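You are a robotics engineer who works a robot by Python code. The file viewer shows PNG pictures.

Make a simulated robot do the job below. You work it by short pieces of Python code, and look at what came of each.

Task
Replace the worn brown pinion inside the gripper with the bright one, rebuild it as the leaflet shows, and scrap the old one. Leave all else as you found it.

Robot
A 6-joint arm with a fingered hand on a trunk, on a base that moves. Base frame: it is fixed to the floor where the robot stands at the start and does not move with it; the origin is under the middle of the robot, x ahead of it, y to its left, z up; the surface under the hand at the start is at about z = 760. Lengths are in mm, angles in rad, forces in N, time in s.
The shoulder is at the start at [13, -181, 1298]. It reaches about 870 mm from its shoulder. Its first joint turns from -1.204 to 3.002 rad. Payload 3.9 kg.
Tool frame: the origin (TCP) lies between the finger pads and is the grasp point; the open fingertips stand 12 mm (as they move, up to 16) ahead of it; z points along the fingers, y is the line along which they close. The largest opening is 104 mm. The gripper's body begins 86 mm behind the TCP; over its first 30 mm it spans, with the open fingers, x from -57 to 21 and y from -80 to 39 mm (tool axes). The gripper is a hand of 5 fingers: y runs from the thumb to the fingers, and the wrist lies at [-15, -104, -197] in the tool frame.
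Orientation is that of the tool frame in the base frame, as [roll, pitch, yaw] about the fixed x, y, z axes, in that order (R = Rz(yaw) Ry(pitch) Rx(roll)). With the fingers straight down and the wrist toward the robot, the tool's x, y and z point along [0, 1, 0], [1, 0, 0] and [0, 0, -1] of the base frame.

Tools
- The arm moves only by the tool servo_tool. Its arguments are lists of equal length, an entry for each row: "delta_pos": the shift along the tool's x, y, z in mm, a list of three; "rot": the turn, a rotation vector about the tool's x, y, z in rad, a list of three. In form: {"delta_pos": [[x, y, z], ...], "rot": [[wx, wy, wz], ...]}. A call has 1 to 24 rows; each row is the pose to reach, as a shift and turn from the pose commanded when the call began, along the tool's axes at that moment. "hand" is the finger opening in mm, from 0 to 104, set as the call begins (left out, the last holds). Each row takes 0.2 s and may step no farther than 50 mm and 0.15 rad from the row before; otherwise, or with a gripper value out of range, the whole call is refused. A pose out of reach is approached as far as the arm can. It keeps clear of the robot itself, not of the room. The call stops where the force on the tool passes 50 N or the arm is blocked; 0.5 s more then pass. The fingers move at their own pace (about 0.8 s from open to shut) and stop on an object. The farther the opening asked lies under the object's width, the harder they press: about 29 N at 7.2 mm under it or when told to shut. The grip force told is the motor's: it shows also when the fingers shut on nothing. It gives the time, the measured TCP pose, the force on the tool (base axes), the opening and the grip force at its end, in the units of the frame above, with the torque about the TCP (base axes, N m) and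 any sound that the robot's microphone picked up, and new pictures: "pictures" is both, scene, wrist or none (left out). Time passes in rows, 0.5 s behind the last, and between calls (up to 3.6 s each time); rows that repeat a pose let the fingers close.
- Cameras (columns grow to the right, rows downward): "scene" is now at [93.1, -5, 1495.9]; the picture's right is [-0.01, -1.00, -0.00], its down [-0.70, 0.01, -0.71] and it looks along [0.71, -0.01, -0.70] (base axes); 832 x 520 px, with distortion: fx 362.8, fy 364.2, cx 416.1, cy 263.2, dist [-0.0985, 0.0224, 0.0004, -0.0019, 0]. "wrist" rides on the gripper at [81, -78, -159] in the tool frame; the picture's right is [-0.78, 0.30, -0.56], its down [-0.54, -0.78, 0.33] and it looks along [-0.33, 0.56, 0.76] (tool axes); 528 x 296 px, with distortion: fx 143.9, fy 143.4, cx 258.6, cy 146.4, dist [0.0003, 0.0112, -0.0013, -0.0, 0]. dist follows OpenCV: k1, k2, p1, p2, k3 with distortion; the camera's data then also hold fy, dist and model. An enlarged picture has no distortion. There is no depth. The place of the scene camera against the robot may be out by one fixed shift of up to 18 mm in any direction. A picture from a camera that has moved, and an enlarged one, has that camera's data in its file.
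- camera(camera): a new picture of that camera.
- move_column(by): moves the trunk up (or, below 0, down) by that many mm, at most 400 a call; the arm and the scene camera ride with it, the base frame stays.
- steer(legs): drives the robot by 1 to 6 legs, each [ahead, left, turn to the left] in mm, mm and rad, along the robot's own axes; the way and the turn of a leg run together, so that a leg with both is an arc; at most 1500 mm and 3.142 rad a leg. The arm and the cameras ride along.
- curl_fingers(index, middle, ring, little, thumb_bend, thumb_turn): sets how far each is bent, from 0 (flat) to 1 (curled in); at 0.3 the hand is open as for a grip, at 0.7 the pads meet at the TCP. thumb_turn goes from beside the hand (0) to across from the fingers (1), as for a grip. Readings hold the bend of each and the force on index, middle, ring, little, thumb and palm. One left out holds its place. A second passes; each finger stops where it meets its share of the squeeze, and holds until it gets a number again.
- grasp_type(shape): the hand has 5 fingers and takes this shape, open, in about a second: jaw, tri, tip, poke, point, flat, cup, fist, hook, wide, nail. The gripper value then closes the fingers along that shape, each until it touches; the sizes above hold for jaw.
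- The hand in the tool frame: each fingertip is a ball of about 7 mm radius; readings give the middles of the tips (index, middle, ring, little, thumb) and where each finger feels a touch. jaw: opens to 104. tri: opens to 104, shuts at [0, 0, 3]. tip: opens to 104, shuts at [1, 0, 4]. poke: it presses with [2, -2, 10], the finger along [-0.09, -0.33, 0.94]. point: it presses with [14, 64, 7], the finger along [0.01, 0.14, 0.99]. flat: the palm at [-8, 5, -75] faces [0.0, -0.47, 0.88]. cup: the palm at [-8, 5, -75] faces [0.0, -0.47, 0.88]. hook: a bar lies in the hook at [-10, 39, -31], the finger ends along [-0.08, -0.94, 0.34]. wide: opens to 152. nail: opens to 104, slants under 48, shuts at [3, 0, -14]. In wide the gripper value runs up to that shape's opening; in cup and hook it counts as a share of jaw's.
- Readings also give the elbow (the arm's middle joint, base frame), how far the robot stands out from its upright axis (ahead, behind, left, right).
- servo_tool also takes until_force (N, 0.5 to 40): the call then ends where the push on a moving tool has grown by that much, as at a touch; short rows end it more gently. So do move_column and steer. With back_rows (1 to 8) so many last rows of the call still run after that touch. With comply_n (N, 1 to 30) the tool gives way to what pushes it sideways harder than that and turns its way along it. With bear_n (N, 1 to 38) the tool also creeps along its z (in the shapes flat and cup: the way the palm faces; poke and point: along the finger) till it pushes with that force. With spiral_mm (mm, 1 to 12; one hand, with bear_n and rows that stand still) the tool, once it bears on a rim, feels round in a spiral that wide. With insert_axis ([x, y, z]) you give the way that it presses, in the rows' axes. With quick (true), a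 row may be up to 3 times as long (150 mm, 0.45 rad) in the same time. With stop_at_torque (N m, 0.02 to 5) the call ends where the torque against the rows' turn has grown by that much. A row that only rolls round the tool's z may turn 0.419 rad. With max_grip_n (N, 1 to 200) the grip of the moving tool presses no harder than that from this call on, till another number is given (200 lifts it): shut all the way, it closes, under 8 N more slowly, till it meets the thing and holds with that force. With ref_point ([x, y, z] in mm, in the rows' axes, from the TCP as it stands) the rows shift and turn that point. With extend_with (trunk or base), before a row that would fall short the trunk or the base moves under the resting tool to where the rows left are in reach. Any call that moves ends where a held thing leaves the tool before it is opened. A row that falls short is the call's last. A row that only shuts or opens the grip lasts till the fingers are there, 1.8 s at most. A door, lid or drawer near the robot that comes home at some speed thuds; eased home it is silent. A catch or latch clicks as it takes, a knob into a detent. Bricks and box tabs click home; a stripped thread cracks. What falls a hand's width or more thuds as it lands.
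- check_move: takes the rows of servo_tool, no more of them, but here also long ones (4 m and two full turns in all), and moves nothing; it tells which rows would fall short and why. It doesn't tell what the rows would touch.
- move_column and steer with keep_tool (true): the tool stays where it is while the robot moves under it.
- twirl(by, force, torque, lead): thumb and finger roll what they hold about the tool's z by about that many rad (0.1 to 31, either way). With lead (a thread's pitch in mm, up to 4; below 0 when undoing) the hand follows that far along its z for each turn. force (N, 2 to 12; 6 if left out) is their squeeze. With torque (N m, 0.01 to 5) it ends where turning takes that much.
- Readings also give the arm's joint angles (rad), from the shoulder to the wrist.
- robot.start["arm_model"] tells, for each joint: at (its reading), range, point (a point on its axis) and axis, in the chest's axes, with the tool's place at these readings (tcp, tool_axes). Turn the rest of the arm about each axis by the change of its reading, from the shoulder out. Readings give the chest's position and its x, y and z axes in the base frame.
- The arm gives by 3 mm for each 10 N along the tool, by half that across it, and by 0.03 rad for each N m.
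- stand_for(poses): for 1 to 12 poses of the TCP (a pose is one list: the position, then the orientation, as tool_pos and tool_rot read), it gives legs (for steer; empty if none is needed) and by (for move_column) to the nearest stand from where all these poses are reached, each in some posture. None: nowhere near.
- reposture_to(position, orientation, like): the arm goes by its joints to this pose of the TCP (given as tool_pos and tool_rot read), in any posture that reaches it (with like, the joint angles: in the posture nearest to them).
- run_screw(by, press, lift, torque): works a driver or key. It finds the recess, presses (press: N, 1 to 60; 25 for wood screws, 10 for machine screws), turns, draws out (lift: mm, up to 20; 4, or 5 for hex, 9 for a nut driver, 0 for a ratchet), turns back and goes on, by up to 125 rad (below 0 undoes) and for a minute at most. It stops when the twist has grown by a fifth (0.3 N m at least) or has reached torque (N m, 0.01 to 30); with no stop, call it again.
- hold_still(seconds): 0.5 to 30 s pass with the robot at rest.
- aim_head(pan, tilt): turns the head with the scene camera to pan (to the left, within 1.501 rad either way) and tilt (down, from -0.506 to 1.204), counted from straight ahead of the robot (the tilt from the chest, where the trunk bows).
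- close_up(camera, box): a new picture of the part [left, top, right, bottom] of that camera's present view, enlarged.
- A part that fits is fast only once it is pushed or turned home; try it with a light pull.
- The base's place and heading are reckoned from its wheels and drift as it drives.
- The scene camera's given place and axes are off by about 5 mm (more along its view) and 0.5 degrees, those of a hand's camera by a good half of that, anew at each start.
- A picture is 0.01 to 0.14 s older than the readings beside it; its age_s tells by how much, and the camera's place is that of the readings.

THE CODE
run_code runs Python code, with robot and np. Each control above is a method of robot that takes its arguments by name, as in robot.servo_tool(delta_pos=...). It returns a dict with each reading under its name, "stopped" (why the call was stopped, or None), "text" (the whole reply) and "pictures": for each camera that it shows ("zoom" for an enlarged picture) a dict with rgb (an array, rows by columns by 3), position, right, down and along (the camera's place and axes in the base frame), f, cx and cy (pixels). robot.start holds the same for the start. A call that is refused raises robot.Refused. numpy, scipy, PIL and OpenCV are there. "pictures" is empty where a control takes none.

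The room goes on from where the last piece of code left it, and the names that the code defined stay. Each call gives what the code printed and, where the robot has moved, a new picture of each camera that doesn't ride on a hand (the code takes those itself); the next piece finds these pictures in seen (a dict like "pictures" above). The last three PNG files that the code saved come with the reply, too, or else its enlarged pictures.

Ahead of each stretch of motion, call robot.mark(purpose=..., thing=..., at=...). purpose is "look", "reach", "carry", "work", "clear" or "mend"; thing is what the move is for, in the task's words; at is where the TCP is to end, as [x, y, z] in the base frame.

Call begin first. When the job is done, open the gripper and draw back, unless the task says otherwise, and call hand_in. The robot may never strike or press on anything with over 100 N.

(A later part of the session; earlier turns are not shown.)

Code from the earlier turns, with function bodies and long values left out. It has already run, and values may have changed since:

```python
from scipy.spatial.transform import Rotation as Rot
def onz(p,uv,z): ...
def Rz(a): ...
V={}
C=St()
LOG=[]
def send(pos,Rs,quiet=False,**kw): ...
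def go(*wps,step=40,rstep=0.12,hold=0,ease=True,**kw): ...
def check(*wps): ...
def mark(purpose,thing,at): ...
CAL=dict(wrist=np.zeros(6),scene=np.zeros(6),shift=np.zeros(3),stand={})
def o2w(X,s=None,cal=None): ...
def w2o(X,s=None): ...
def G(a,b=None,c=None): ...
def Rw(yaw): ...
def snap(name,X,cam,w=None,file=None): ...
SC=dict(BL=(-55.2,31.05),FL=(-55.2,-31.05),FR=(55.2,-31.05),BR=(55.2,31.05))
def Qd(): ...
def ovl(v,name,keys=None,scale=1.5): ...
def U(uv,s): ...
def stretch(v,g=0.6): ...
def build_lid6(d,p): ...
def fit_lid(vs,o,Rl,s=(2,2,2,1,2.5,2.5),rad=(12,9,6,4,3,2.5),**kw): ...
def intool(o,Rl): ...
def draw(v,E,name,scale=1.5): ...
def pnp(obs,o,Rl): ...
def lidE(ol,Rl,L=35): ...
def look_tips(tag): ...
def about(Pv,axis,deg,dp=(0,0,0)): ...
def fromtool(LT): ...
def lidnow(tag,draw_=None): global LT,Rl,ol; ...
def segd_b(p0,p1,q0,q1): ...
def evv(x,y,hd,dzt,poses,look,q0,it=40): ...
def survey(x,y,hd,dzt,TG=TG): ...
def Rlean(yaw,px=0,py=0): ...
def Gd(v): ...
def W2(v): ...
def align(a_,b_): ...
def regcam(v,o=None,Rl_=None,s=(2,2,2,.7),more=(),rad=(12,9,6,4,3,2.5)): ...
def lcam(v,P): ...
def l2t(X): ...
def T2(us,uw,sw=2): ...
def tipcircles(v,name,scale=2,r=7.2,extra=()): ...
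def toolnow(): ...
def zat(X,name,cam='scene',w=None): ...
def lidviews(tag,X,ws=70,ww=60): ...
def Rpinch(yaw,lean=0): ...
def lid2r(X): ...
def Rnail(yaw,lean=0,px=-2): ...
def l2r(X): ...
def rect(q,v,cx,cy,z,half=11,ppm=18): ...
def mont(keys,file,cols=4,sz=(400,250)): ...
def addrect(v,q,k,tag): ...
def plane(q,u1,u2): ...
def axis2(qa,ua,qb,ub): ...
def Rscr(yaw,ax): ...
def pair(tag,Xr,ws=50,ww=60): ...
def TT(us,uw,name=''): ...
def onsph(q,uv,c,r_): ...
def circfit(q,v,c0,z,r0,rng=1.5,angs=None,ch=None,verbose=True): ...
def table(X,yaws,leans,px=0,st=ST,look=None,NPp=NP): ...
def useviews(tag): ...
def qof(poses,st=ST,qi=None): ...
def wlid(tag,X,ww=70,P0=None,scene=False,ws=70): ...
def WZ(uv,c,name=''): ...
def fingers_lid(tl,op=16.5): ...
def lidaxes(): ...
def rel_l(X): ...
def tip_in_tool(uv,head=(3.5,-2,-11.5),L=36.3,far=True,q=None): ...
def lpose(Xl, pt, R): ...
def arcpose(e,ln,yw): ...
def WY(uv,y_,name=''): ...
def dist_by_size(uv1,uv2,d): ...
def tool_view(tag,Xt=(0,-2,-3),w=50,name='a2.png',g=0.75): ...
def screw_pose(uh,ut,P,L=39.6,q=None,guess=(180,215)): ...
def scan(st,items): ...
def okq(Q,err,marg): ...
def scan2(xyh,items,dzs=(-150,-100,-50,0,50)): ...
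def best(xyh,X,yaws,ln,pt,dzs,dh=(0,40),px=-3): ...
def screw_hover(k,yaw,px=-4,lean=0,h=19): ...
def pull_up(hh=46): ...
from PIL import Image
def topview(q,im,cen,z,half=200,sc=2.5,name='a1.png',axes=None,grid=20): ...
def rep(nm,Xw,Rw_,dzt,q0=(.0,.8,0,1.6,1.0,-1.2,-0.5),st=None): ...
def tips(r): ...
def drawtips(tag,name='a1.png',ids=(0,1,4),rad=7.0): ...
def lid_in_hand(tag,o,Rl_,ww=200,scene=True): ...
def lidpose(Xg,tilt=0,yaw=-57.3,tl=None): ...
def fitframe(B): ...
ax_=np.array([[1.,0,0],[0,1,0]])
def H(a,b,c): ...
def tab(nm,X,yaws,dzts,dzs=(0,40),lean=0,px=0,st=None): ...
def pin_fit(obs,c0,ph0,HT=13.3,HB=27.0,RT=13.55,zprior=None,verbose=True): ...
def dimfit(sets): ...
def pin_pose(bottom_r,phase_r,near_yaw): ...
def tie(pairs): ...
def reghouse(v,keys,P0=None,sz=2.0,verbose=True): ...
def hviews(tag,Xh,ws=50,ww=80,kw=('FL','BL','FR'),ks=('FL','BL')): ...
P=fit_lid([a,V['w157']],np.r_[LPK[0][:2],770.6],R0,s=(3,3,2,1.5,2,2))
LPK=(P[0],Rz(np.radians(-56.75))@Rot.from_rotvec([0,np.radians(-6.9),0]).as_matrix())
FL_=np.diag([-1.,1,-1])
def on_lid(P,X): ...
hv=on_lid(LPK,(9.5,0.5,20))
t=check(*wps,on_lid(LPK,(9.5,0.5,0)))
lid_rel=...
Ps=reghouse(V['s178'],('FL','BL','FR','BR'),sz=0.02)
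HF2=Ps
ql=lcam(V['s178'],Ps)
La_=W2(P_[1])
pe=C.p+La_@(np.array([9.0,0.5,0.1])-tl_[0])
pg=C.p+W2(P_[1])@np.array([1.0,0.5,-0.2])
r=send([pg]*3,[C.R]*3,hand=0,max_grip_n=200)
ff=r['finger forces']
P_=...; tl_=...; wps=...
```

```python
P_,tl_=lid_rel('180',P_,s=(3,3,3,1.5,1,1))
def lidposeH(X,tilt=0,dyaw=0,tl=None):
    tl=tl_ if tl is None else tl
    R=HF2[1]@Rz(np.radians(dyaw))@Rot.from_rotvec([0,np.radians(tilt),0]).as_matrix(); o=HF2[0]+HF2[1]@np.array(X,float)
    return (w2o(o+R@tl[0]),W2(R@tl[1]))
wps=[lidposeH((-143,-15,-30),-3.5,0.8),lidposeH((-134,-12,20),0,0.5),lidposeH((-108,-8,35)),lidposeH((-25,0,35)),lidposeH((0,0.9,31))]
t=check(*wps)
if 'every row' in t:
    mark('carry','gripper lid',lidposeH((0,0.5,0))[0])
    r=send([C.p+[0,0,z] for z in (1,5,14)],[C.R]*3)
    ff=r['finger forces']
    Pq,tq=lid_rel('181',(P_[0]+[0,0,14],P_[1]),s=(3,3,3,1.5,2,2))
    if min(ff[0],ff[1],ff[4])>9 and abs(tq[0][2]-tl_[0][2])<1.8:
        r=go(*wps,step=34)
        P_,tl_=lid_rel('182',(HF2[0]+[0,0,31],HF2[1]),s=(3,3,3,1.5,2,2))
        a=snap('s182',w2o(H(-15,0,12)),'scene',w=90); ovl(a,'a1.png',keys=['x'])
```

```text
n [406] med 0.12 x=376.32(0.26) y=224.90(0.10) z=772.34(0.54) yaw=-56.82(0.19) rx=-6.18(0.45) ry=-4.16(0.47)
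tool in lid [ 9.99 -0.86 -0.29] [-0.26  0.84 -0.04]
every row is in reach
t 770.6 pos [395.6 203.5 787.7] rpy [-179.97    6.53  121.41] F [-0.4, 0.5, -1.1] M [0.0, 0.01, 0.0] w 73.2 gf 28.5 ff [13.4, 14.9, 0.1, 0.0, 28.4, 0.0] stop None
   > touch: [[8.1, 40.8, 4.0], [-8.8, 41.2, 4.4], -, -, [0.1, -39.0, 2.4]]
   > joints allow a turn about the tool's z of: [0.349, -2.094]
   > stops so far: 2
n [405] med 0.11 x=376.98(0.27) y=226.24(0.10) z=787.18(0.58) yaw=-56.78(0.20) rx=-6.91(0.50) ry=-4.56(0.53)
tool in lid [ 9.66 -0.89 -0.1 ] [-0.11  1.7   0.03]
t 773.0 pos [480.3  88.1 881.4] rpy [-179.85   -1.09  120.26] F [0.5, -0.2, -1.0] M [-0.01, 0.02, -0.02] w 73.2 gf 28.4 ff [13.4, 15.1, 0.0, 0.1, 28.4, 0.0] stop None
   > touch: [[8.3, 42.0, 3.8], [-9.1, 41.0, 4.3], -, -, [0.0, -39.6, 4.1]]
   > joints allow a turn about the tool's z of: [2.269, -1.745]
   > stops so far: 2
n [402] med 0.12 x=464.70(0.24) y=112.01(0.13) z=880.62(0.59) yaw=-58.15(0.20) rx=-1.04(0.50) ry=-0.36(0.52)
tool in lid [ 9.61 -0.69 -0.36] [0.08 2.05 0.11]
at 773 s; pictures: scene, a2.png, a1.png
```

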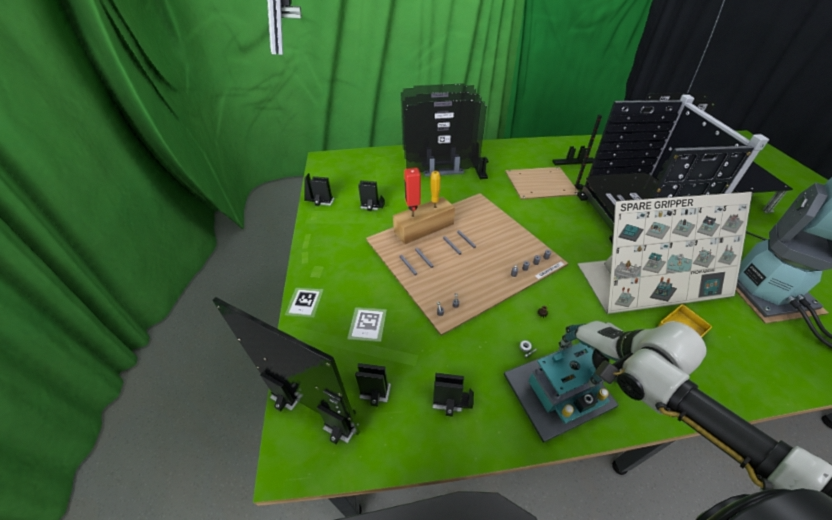

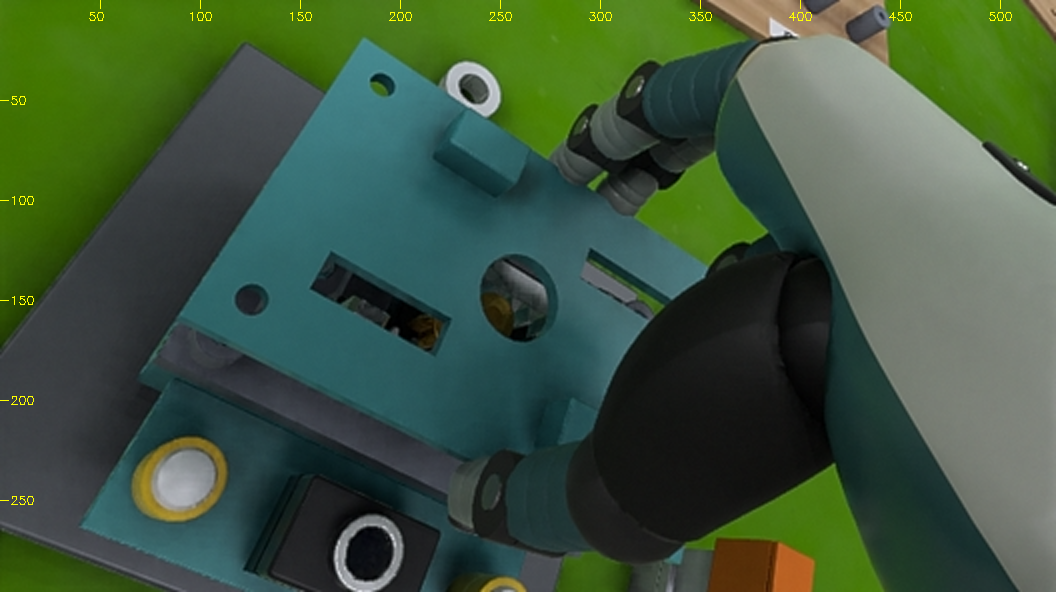

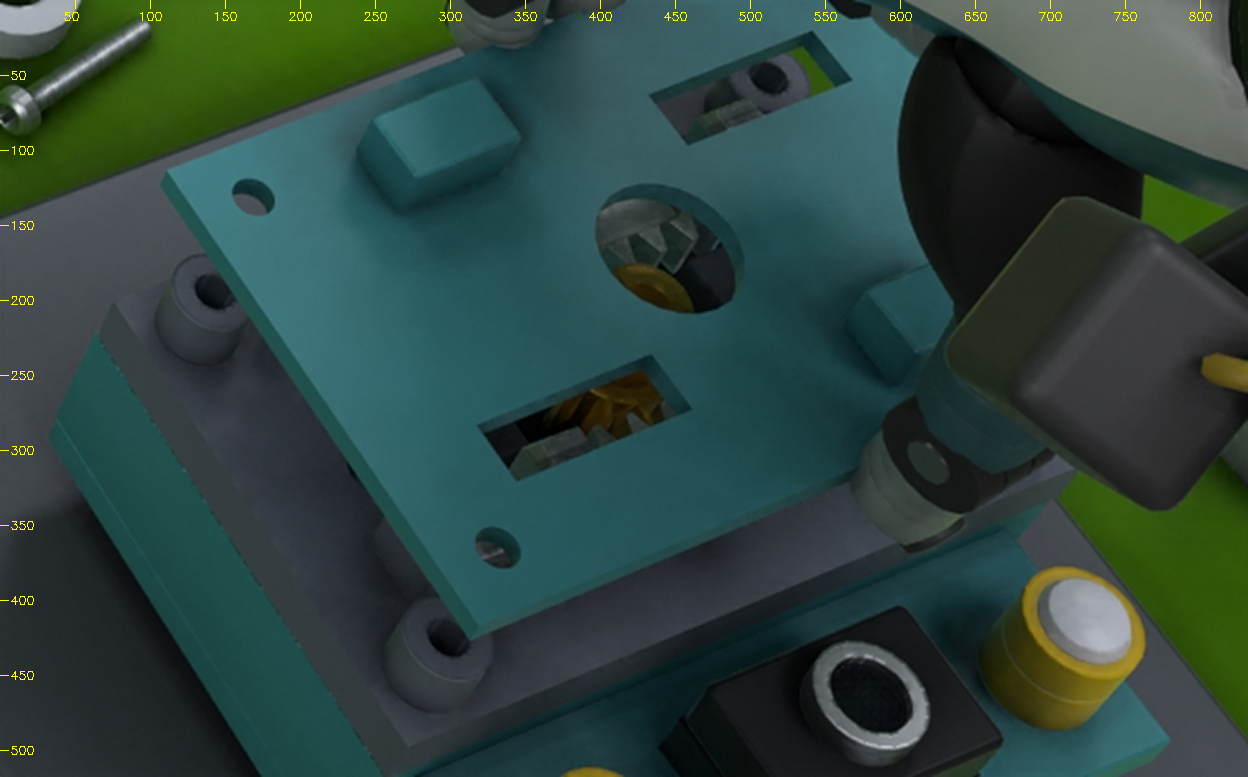

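```python
def lid_vs_house(tag,Pl,zc,sz=0.5):
    a=V['s'+tag]; P=fit_lid([a],np.r_[Pl[0][:2],zc],Pl[1],s=(3,3,sz,1.5,.6,.6))
    X=(P[0]-HF2[0])@HF2[1]; rv=Rot.from_matrix(HF2[1].T@P[1]).as_rotvec(degrees=True); print('scene: lid in housing',X.round(2),rv.round(2)); return X,rv
Xl,rv=lid_vs_house('182',P_,881.0)
Xw=(P_[0]-HF2[0])@HF2[1]; print('wrist',Xw.round(2),Rot.from_matrix(HF2[1].T@P_[1]).as_rotvec(degrees=True).round(2))
Ps=reghouse(V['s182'],('FL',),P0=HF2,sz=0.02) if False else None
ql=lcam(V['s182'],HF2); print(onz(ql,U((448,637),1.5),-4.6),onz(ql,U((215,292),1.5),-4.6))
```

```text
n [382] med 0.37 x=464.27(0.28) y=112.12(0.19) z=880.48(0.46) yaw=-58.06(0.11) rx=-1.16(0.29) ry=0.26(0.21)
scene: lid in housing [-1.46  0.03 28.19] [-0.84 -0.85 -0.11]
wrist [-1.13  0.34 28.33] [-0.25 -1.07 -0.2 ]
[-54.97 -30.97  -4.6 ] [-54.86  30.83  -4.6 ]
at 773 s; pictures: none, as the robot has not moved
```

```python
HA=W2(HF2[1])
def lid_move(Xnow,rvnow,Xto,rvto=(0,0,0)):
    o=C.p-C.R@(tl_[1].T@tl_[0]); Q=HA@Rot.from_rotvec(np.radians(np.array(rvto)-np.array(rvnow))).as_matrix()@HA.T
    return (o+Q@(C.p-o)+HA@(np.array(Xto,float)-Xnow),Q@C.R)
w=lid_move(np.array([-1.3,0.15,28.3]),(-0.5,-0.95,-0.15),(0,0.85,8.5))
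mark('carry','gripper lid',w[0]-[0,0,8.5])
r=send([w[0]+[0,0,z] for z in (18,13,7,2,0)],[w[1]]*5)
P_,tl_=lid_rel('183',(HF2[0]+[0,0,8.5],HF2[1]),s=(3,3,3,1.5,2,2))
a=snap('s183',w2o(H(-15,0,2)),'scene',w=90); ovl(a,'a1.png',keys=['x'])
Xl,rv=lid_vs_house('183',P_,P_[0][2]); Xw=(P_[0]-HF2[0])@HF2[1]; print('wrist',Xw.round(2),Rot.from_matrix(HF2[1].T@P_[1]).as_rotvec(degrees=True).round(2))
```

```text
t 774.3 pos [481.2  85.8 861. ] rpy [179.79  -1.95 120.15] F [-0.3, 0.8, -1.0] M [-0.01, -0.01, 0.0] w 73.2 gf 29.1 ff [13.3, 15.2, 0.1, 0.0, 28.5, 0.0] stop None
   > touch: [[7.5, 41.1, 4.3], [-9.0, 41.5, 3.5], -, -, [0.1, -39.0, 2.8]]
   > joints allow a turn about the tool's z of: [2.443, -1.745]
   > stops so far: 2
n [401] med 0.13 x=466.82(0.23) y=108.15(0.13) z=859.10(0.60) yaw=-57.20(0.20) rx=0.12(0.52) ry=-0.13(0.53)
tool in lid [ 8.96 -0.83 -0.16] [ 0.02  2.05 -0.81]
n [383] med 0.33 x=466.70(0.27) y=108.45(0.18) z=858.69(0.45) yaw=-57.17(0.10) rx=-0.09(0.25) ry=0.40(0.21)
scene: lid in housing [2.95 0.15 6.39] [-0.38  0.13  0.77]
wrist [3.27 0.09 6.81] [0.18 0.03 0.75]
at 774 s; pictures: scene, a2.png, a1.png
```

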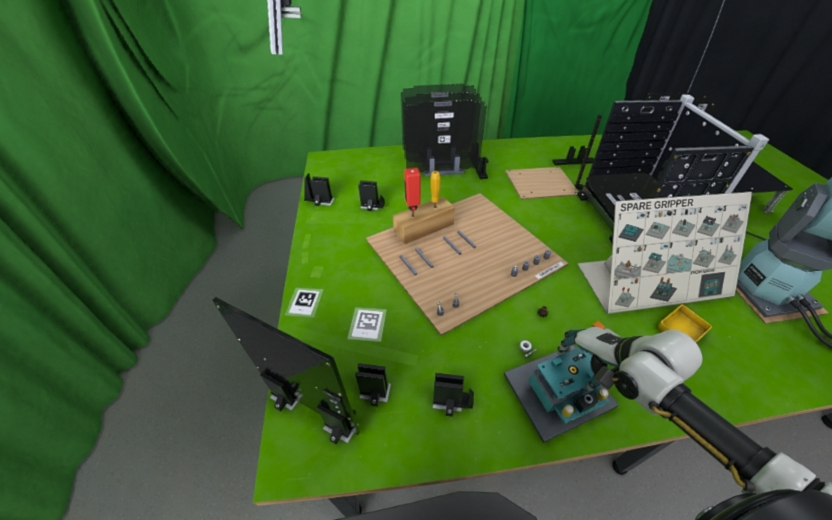

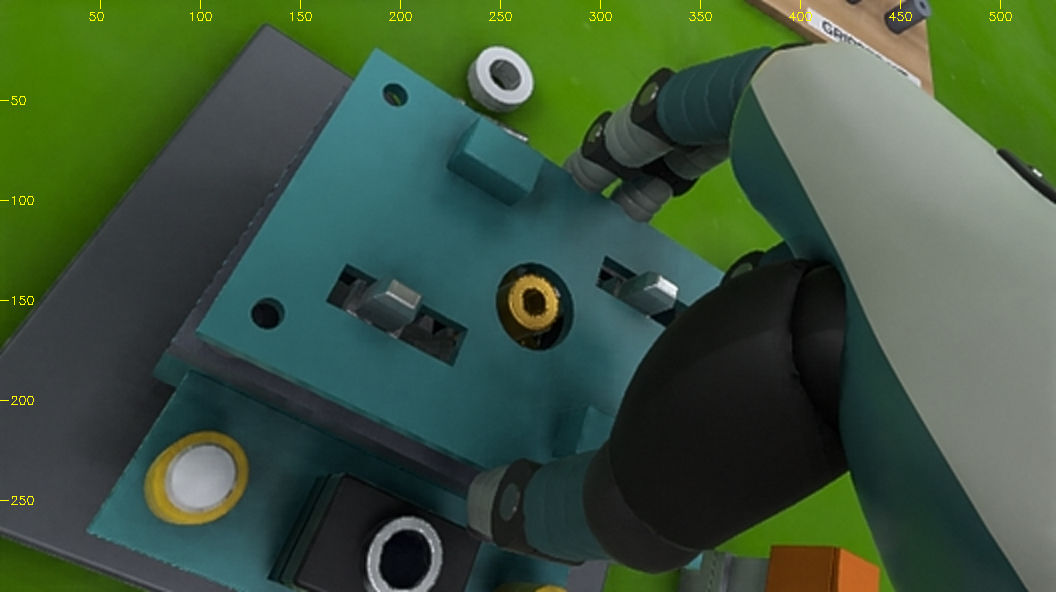

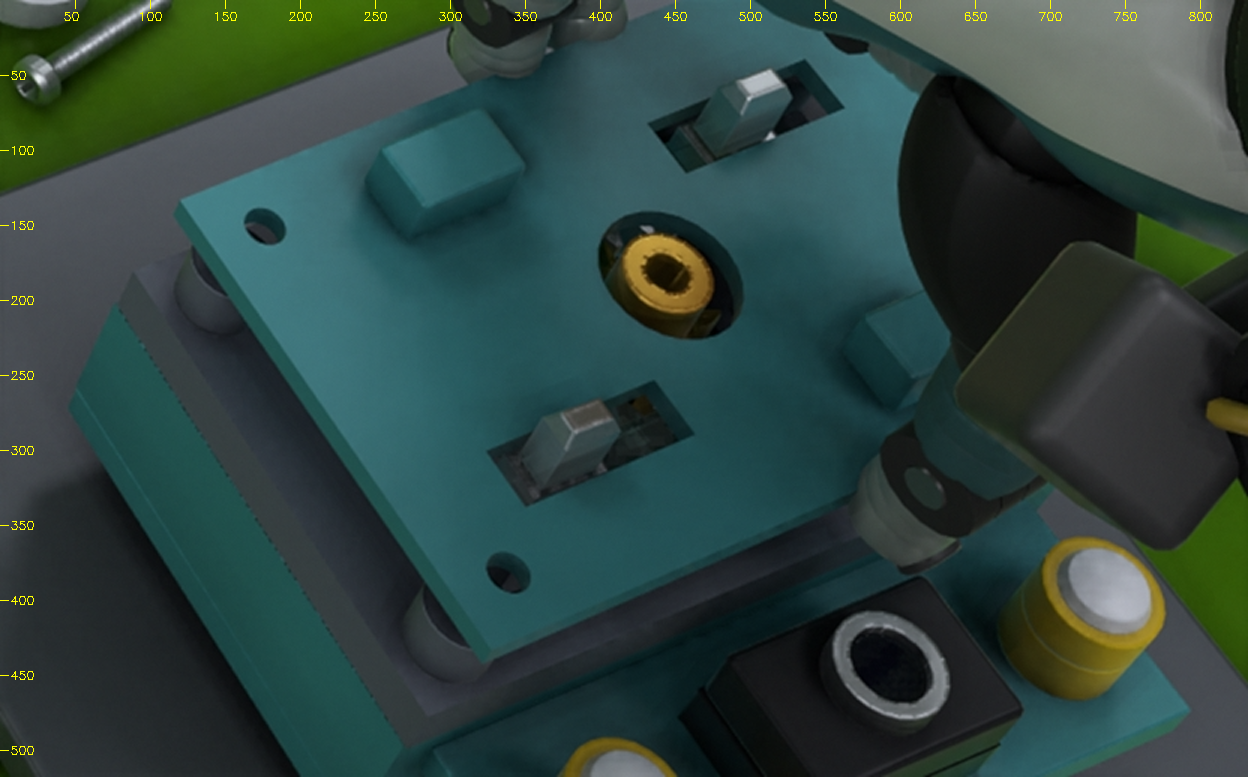

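```python
w=lid_move(np.array([3.05,0.12,6.5]),(-0.1,0.1,0.76),(0.2,0.85,6.6))
r=send([w[0]],[w[1]])
P_,tl_=lid_rel('184',(HF2[0]+[0,0,6.5],HF2[1]),s=(3,3,3,1.5,2,2))
a=snap('s184',w2o(H(-15,0,2)),'scene',w=90); ovl(a,'a1.png',keys=['x'])
Xl,rv=lid_vs_house('184',P_,P_[0][2]); Xw=(P_[0]-HF2[0])@HF2[1]; print('wrist',Xw.round(2),Rot.from_matrix(HF2[1].T@P_[1]).as_rotvec(degrees=True).round(2))
```

```text
t 775.0 pos [481.8  88.6 860.7] rpy [179.74  -2.12 119.46] F [-0.4, 0.3, -1.0] M [-0.02, -0.01, 0.0] w 73.2 gf 28.9 ff [13.1, 15.2, 0.1, 0.0, 28.7, 0.0] stop None
   > touch: [[7.9, 41.0, 4.4], [-8.5, 41.0, 3.2], -, -, [-1.0, -38.9, 3.1]]
   > joints allow a turn about the tool's z of: [2.443, -1.92]
   > stops so far: 2
n [408] med 0.10 x=464.38(0.23) y=112.18(0.13) z=859.90(0.59) yaw=-57.94(0.20) rx=0.15(0.50) ry=-0.07(0.52)
tool in lid [ 8.92 -0.9   0.07] [-0.09  1.97 -0.88]
n [386] med 0.34 x=465.54(0.27) y=112.06(0.18) z=859.48(0.45) yaw=-57.91(0.10) rx=-0.06(0.26) ry=0.43(0.21)
scene: lid in housing [-0.73  1.08  7.18] [-0.4   0.18  0.04]
wrist [-1.44  0.16  7.61] [0.14 0.09 0.01]
at 775 s; pictures: scene, a2.png, a1.png
```

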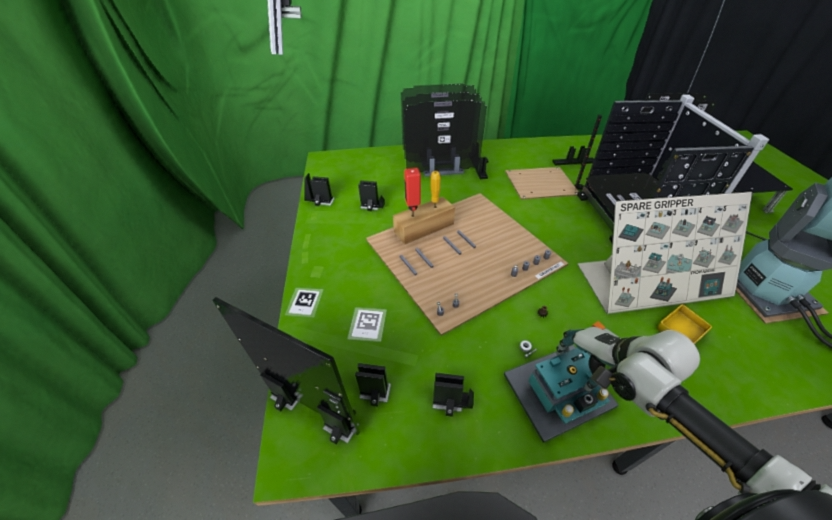

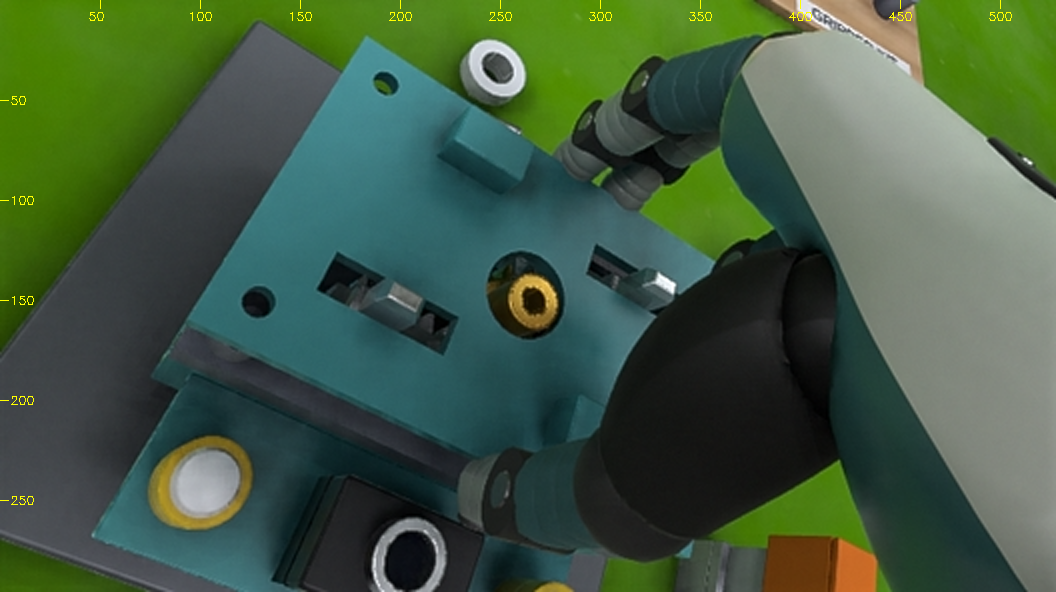

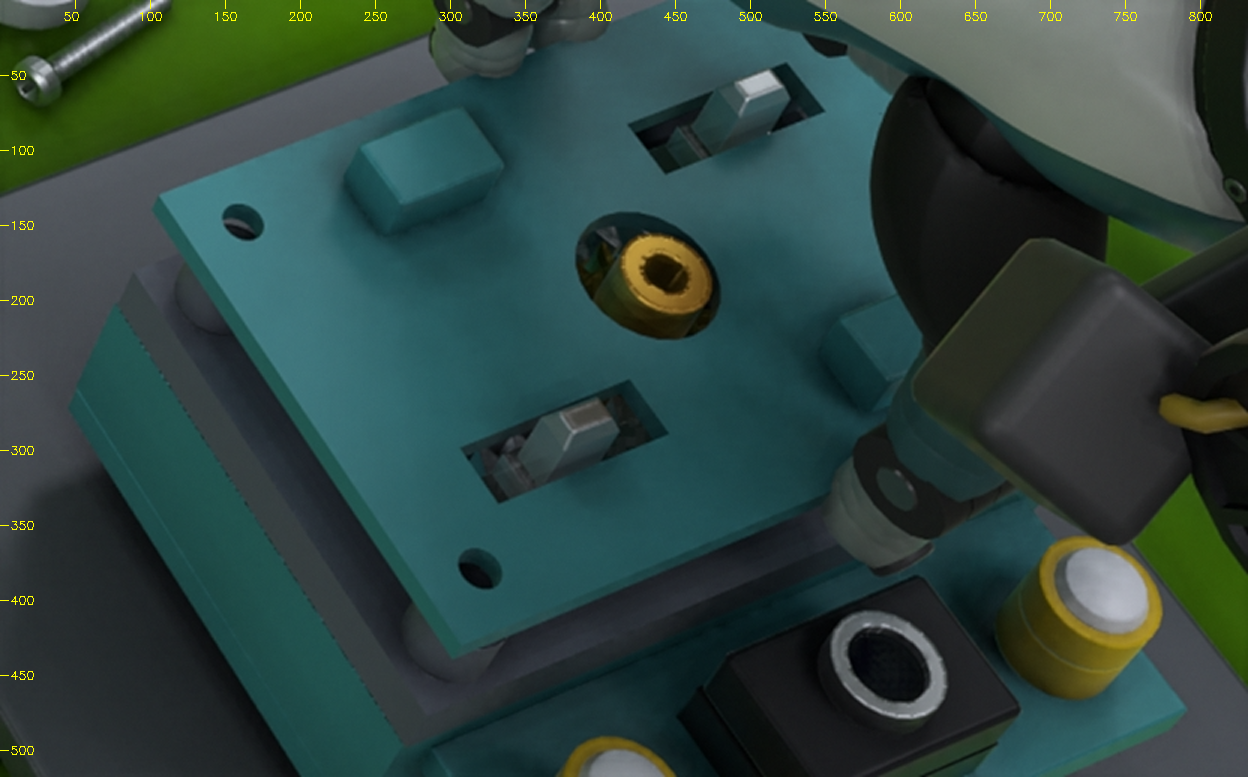

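```python
p0=C.p+HA@np.array([0.45,-0.3,0])
mark('carry','gripper lid',p0-[0,0,7])
r=send([p0+[0,0,-1],p0+[0,0,-3],p0+[0,0,-4.8]+HA@[0,-.2,0],p0+[0,0,-6.5]+HA@[0,-.5,0],p0+[0,0,-8.2]+HA@[0,-.5,0],p0+[0,0,-9.5]+HA@[0,-.5,0]],[C.R]*6,until_force=4)
P_,tl_=lid_rel('185',(HF2[0],HF2[1]),s=(3,3,3,1.5,2,2))
a=snap('s185',w2o(H(-15,0,2)),'scene',w=90); ovl(a,'a1.png',keys=['x'])
Xl,rv=lid_vs_house('185',P_,P_[0][2]); Xw=(P_[0]-HF2[0])@HF2[1]; print('wrist',Xw.round(2),Rot.from_matrix(HF2[1].T@P_[1]).as_rotvec(degrees=True).round(2))
Xl,rv=lid_vs_house('185',(P_[0],HF2[1]),852.3,sz=0.03)
```

```text
t 777.1 pos [480.5  87.9 853.9] rpy [179.85  -2.18 119.58] F [0.8, -0.7, -1.3] M [0.0, 0.0, -0.02] w 70.4 gf 29.1 ff [13.3, 14.5, 0.1, 0.0, 27.9, 0.1] stop stopped in row 6: the force on the tool changed by as much as was asked; the commanded pose now lies on the row's line, as far along as the tool got
   > touch: [[8.2, 40.7, 4.3], [-8.9, 41.6, 3.7], -, -, [-0.1, -38.7, 3.8]]
   > joints allow a turn about the tool's z of: [2.443, -1.92]
   > stops so far: 2
   > stopped in row 6: the force on the tool changed by as much as was asked; the commanded pose now lies on the row's line, as far along as the tool got
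n [398] med 0.10 x=466.17(0.24) y=111.94(0.14) z=851.56(0.62) yaw=-58.77(0.20) rx=0.09(0.51) ry=0.05(0.54)
tool in lid [ 9.48 -0.53 -0.18] [ 0.18  2.03 -0.05]
n [378] med 0.33 x=465.21(0.27) y=111.83(0.17) z=851.22(0.45) yaw=-58.77(0.10) rx=-0.26(0.26) ry=0.55(0.21)
scene: lid in housing [-0.71  0.68 -1.07] [-0.6   0.07 -0.82]
wrist [-0.3   1.55 -0.73] [ 0.    0.1  -0.83]
n [377] med 0.37 x=464.63(0.09) y=112.11(0.12) z=852.30(0.03) yaw=-58.80(0.11) rx=-0.38(0.28) ry=0.68(0.20)
scene: lid in housing [-1.25  0.33  0.  ] [-0.78  0.03 -0.86]
at 777 s; pictures: scene, a2.png, a1.png
```

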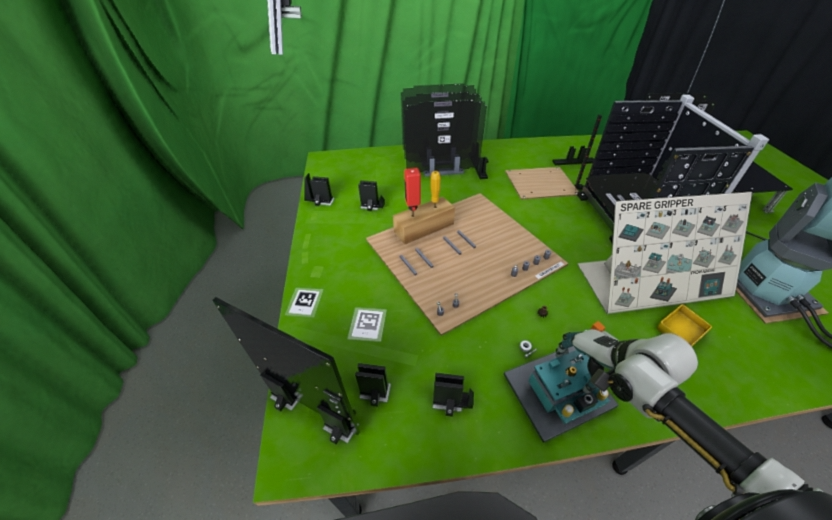

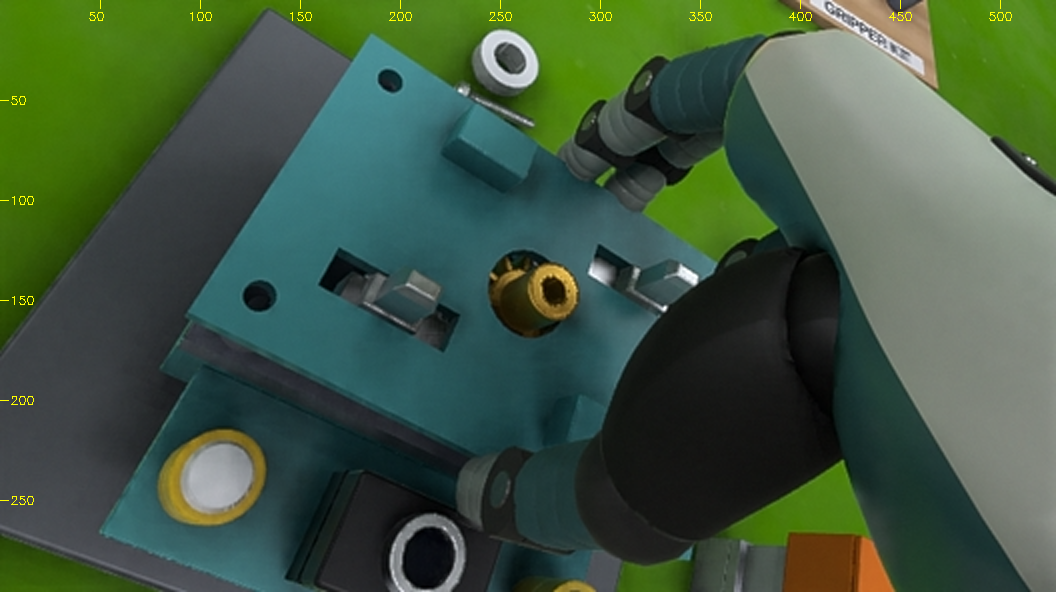

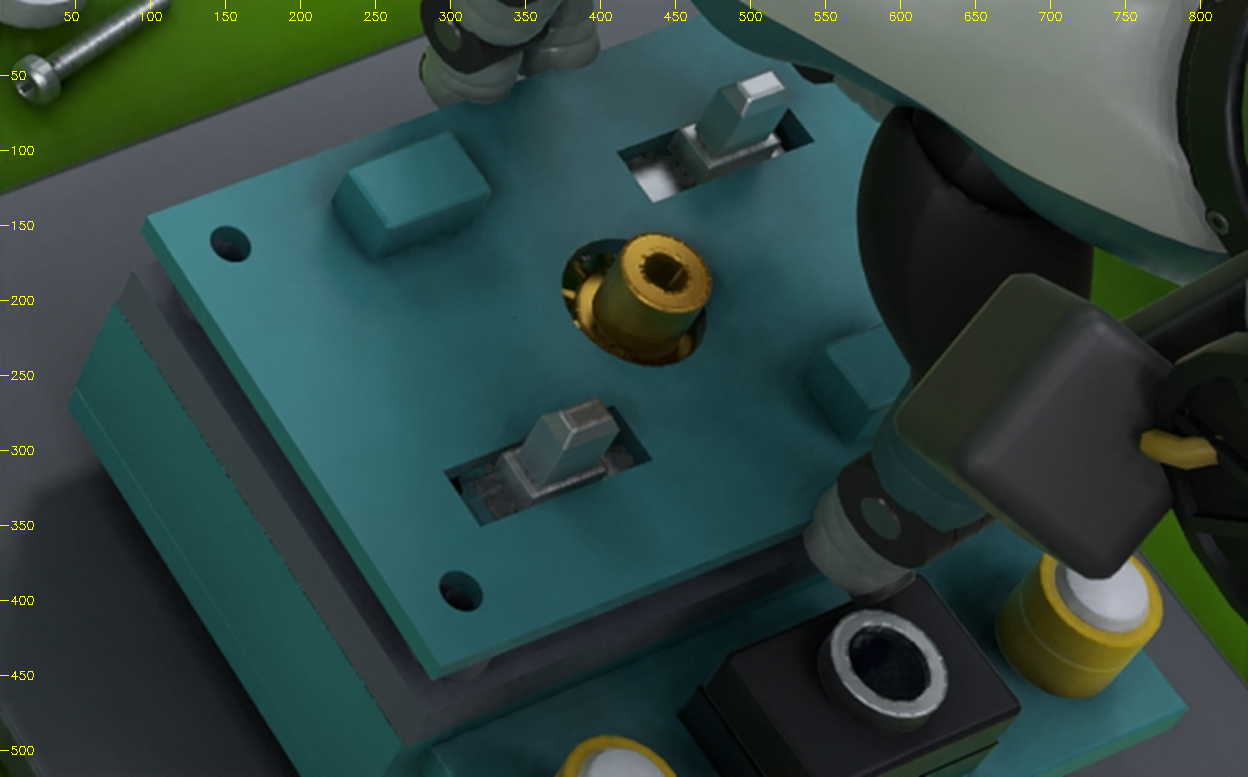

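```python
w=lid_move(np.array([-1.2,0.35,0]),(0,0,-0.84),(0,0.05,0.1))
mark('work','gripper lid',w[0])
r=send([w[0]],[w[1]])
def lid_off(tag):
    a=snap('s'+tag,w2o(H(-5,0,2)),'scene',w=100); ovl(a,'a1.png',keys=['x'])
    P=regcam(a,HF2[0],HF2[1],s=(2,2,.02,1)); X=(P[0]-HF2[0])@HF2[1]; yw=Rot.from_matrix(HF2[1].T@P[1]).as_rotvec(degrees=True)[2]
    print('lid off',X.round(2),'yaw %.2f'%yw,{k:((P[0]+P[1]@[*SC[k],0]-HF2[0])@HF2[1]-[*SC[k],0])[:2].round(2).tolist() for k in SC}); return P,X,yw
P,X,yw=lid_off('186')
```

```text
t 777.8 pos [481.3  87.8 852.6] rpy [179.56  -2.12 119.98] F [-0.6, 1.0, 0.1] M [0.0, -0.04, -0.01] w 70.4 gf 29.1 ff [13.1, 14.4, 0.1, 0.0, 27.8, 0.0] stop None
   > touch: [[8.5, 40.7, 4.1], [-9.0, 41.3, 5.3], -, -, [-0.1, -38.7, 2.8]]
   > joints allow a turn about the tool's z of: [2.443, -1.92]
   > stops so far: 2
n [373] med 0.47 x=465.28(0.07) y=111.59(0.07) z=852.29(0.02) yaw=-58.59(0.10)
lid off [-0.47  0.61 -0.  ] yaw -0.64 {'BL': [-0.12, 1.23], 'FL': [-0.82, 1.23], 'FR': [-0.82, -0.01], 'BR': [-0.12, -0.01]}
at 778 s; pictures: scene, a1.png
```

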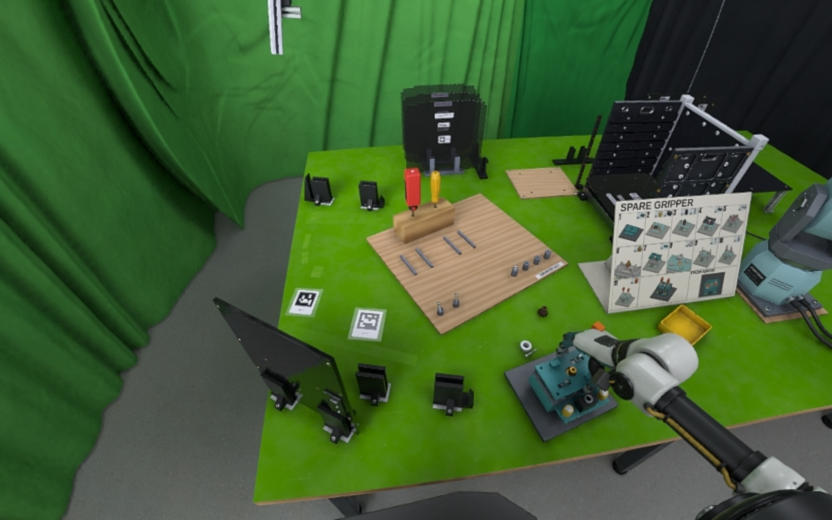

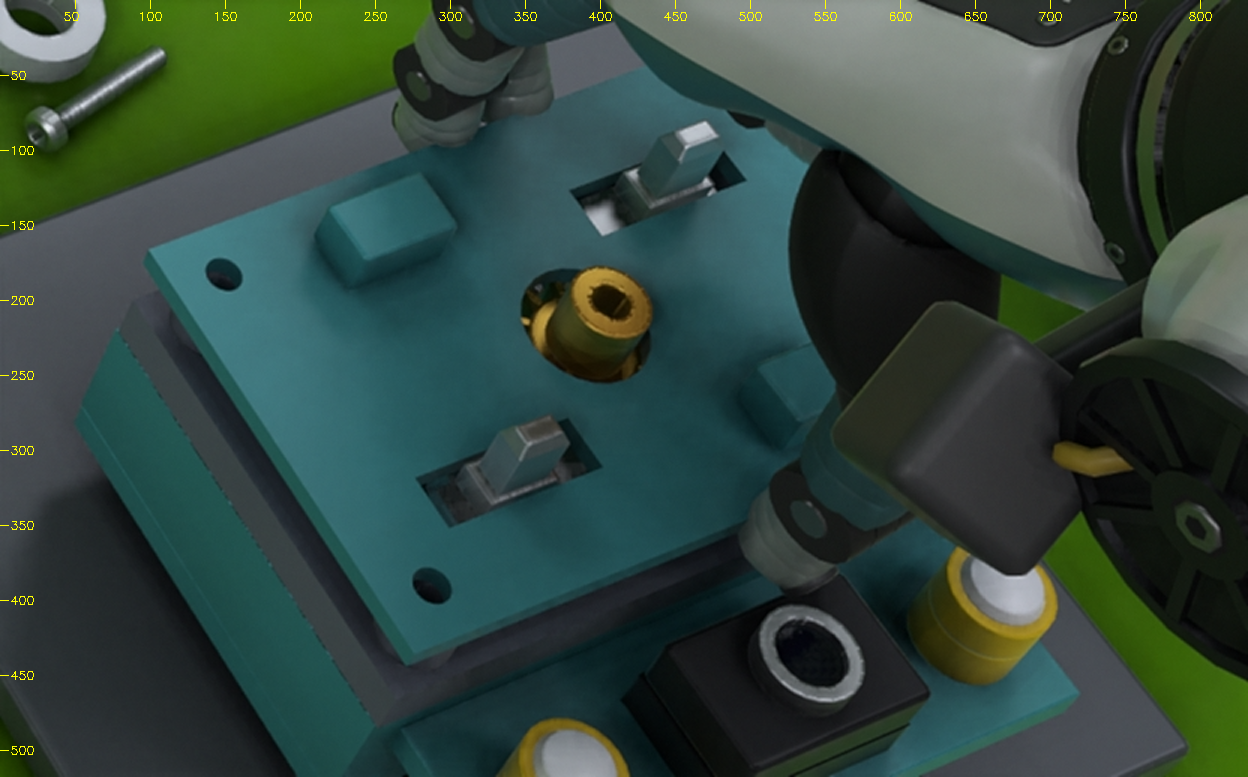

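```python
BOS={'FL':(-54.94,-30.93),'BL':(-54.97,30.98),'FR':(54.94,-31.02),'BR':(54.93,30.9)}
def holes(tag,keys=('FL','BL')):
    v=V['s'+tag]; ql=lcam(v,HF2); out={}
    for k in keys:
        c_,r_=circfit(ql,v,(*BOS[k],0),0,3.3,rng=1.8,verbose=False); out[k]=c_[:2]-BOS[k]; print(k,out[k].round(2),'r %.2f'%r_,end='; ')
    print(); return out
h_=holes('186')
w=lid_move(np.array([-0.45,0.6,0]),(0,0,-0.7),(0,-0.05,0.1),(0,0,0.1))
r=send([w[0]],[w[1]])
P,X,yw=lid_off('187'); h_=holes('187')
```

```text
FL [-1.05  1.06] r 3.21; BL [-0.44  1.1 ] r 3.20; 
t 778.4 pos [481.   86.8 853.5] rpy [179.79  -1.55 121.01] F [1.1, 0.1, 0.2] M [-0.03, 0.0, -0.02] w 66.1 gf 28.7 ff [13.8, 14.3, 0.0, 0.0, 27.8, 0.0] stop None
   > touch: [[8.3, 41.1, 4.3], [-9.3, 41.4, 3.8], -, -, [0.2, -39.4, 3.0]]
   > joints allow a turn about the tool's z of: [2.443, -1.92]
   > stops so far: 2
n [368] med 0.50 x=464.85(0.07) y=109.29(0.07) z=852.30(0.02) yaw=-56.80(0.10)
lid off [ 1.25 -0.97 -0.  ] yaw 1.15 {'BL': [0.64, -2.08], 'FL': [1.88, -2.07], 'FR': [1.86, 0.14], 'BR': [0.62, 0.12]}
FL [ 1.75 -2.22] r 3.21; BL [ 0.26 -2.3 ] r 3.18;
at 779 s; pictures: scene, a1.png
```

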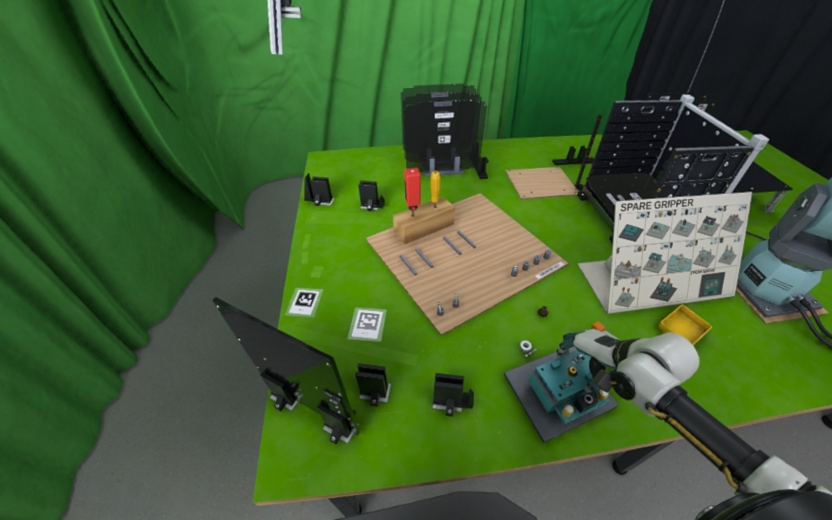

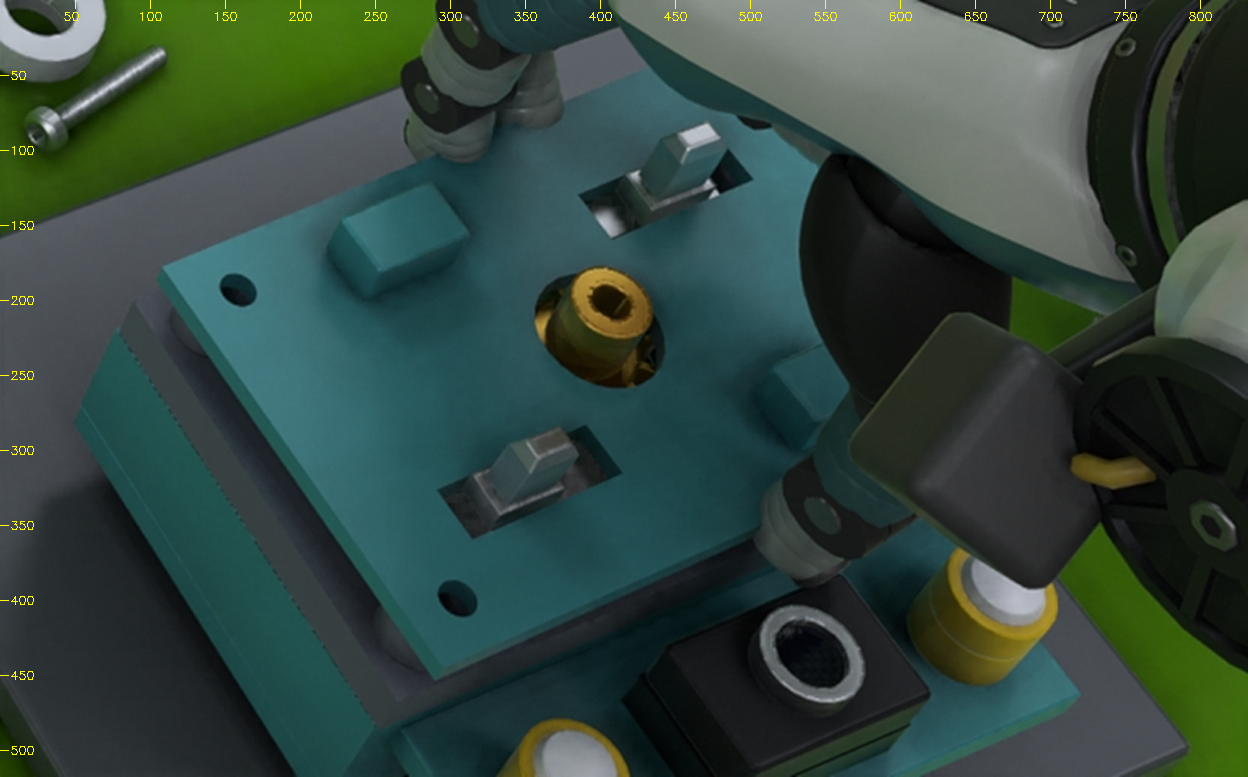

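```python
print(C.r['fingertips'],C.r['bend'],[ (r_['grip_width'],r_['bend']) for r_ in LOG[-6:]])
w=lid_move(np.array([1.2,-1.05,0]),(0,0,1.2),(0.4,-0.3,-0.2),(0,0,0.45))
r=send([w[0]]*2,[w[1]]*2,max_grip_n=11)
P,X,yw=lid_off('188'); h_=holes('188'); print(r['fingertips'])
```

```text
[[8.2, 42.9, 4.2], [-9.5, 43.1, 4.5], [-25.7, -3.5, -65.9], [-36.3, -5.5, -69.9], [0.2, -42.9, 3.3]] [0.42, 0.42, 1.0, 1.0, 0.48, 0.99] [(73.2, [0.41, 0.41, 1.0, 1.0, 0.45, 0.99]), (73.2, [0.41, 0.41, 1.0, 1.0, 0.45, 1.0]), (73.2, [0.41, 0.41, 1.0, 1.0, 0.45, 1.0]), (70.4, [0.41, 0.41, 1.0, 1.0, 0.47, 0.99]), (70.4, [0.41, 0.41, 1.0, 1.0, 0.47, 0.99]), (66.1, [0.42, 0.42, 1.0, 1.0, 0.48, 0.99])]
t 779.5 pos [481.1  87.4 853.2] rpy [179.68  -1.78 120.38] F [1.3, 0.6, 0.7] M [0.01, -0.04, -0.04] w 68.9 gf 11.8 ff [6.7, 7.1, 0.0, 0.0, 13.5, 0.1] stop None
   > touch: [[9.1, 39.8, 4.2], [-8.9, 40.5, 3.8], -, -, [0.5, -40.3, 2.9]]
   > joints allow a turn about the tool's z of: [2.443, -1.92]
   > stops so far: 2
n [375] med 0.49 x=464.01(0.07) y=110.15(0.07) z=852.29(0.02) yaw=-57.18(0.10)
lid off [ 0.08 -1.24 -0.  ] yaw 0.77 {'BL': [-0.33, -1.98], 'FL': [0.5, -1.97], 'FR': [0.49, -0.5], 'BR': [-0.34, -0.5]}
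FL [ 0.32 -2.14] r 3.21; BL [-0.66 -2.15] r 3.19; 
[[9.1, 43.0, 3.8], [-9.5, 43.1, 4.5], [-25.7, -3.5, -65.9], [-36.3, -5.5, -69.9], [-0.2, -42.9, 3.1]]
at 780 s; pictures: scene, a1.png
```

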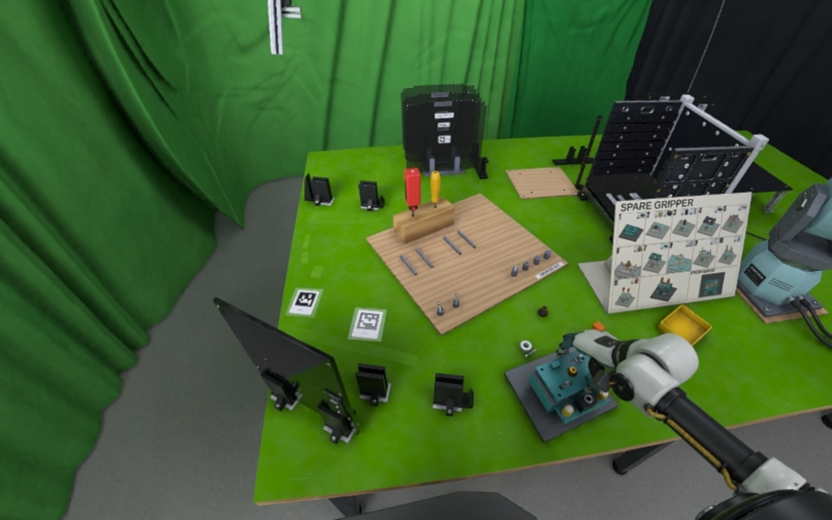

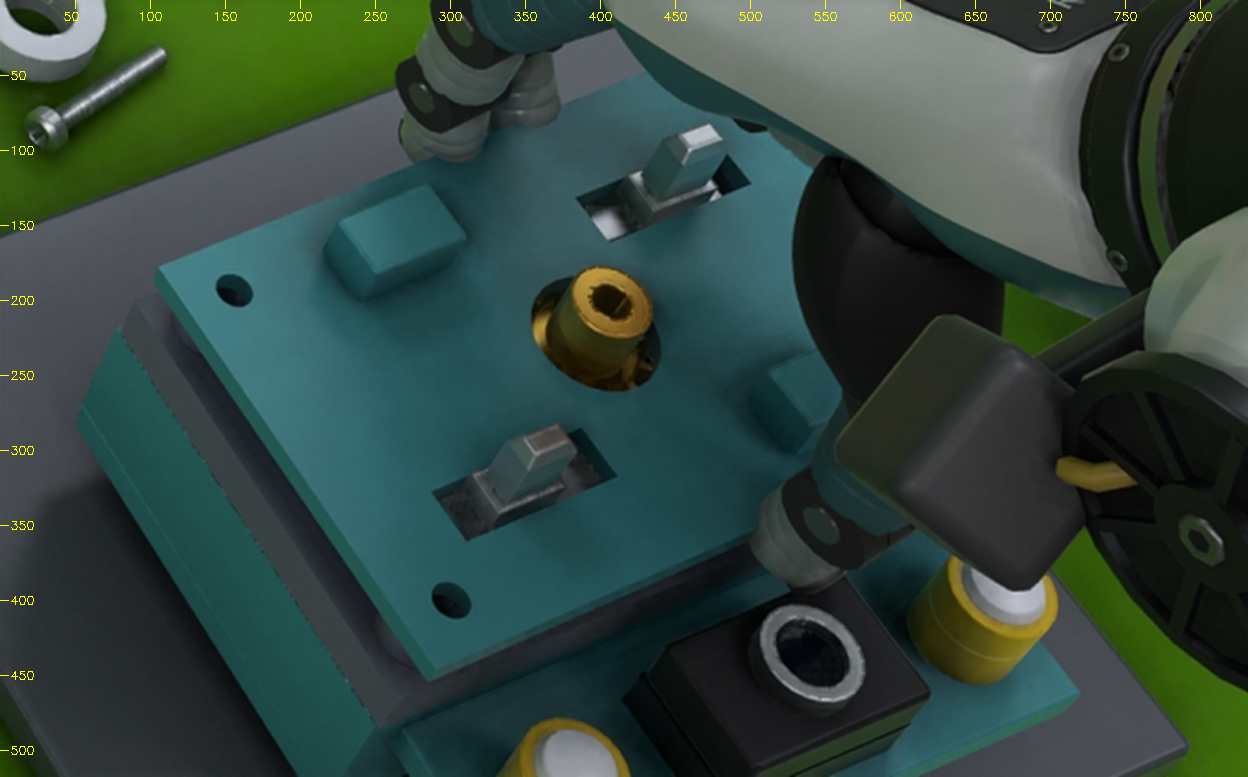

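```python
w=lid_move(np.array([0.0,-1.3,0]),(0,0,0.8),(0.0,-0.15,0.0),(0,0,0.15))
r=send([w[0]],[w[1]])
P,X,yw=lid_off('189'); h_=holes('189'); print(r['fingertips'])
```

```text
t 780.3 pos [481.1  86.7 853.4] rpy [179.68  -1.72 119.75] F [-0.9, 1.5, 1.6] M [0.04, -0.08, 0.05] w 69.0 gf 11.3 ff [5.6, 6.9, 0.0, 0.1, 12.8, 0.0] stop None
   > touch: [[7.9, 39.6, 3.8], [-9.2, 39.7, 4.1], -, -, [0.2, -39.9, 2.1]]
   > joints allow a turn about the tool's z of: [2.443, -1.92]
   > stops so far: 2
n [365] med 0.47 x=464.69(0.07) y=110.07(0.07) z=852.30(0.02) yaw=-57.67(0.10)
lid off [ 0.51 -0.7  -0.  ] yaw 0.27 {'BL': [0.36, -0.96], 'FL': [0.66, -0.96], 'FR': [0.66, -0.43], 'BR': [0.36, -0.43]}
FL [ 0.45 -1.14] r 3.19; BL [ 0.02 -1.13] r 3.18; 
[[9.1, 43.0, 3.8], [-9.5, 43.1, 4.5], [-25.7, -3.5, -65.9], [-36.3, -5.5, -69.9], [-0.2, -42.9, 3.1]]
at 780 s; pictures: scene, a1.png
```

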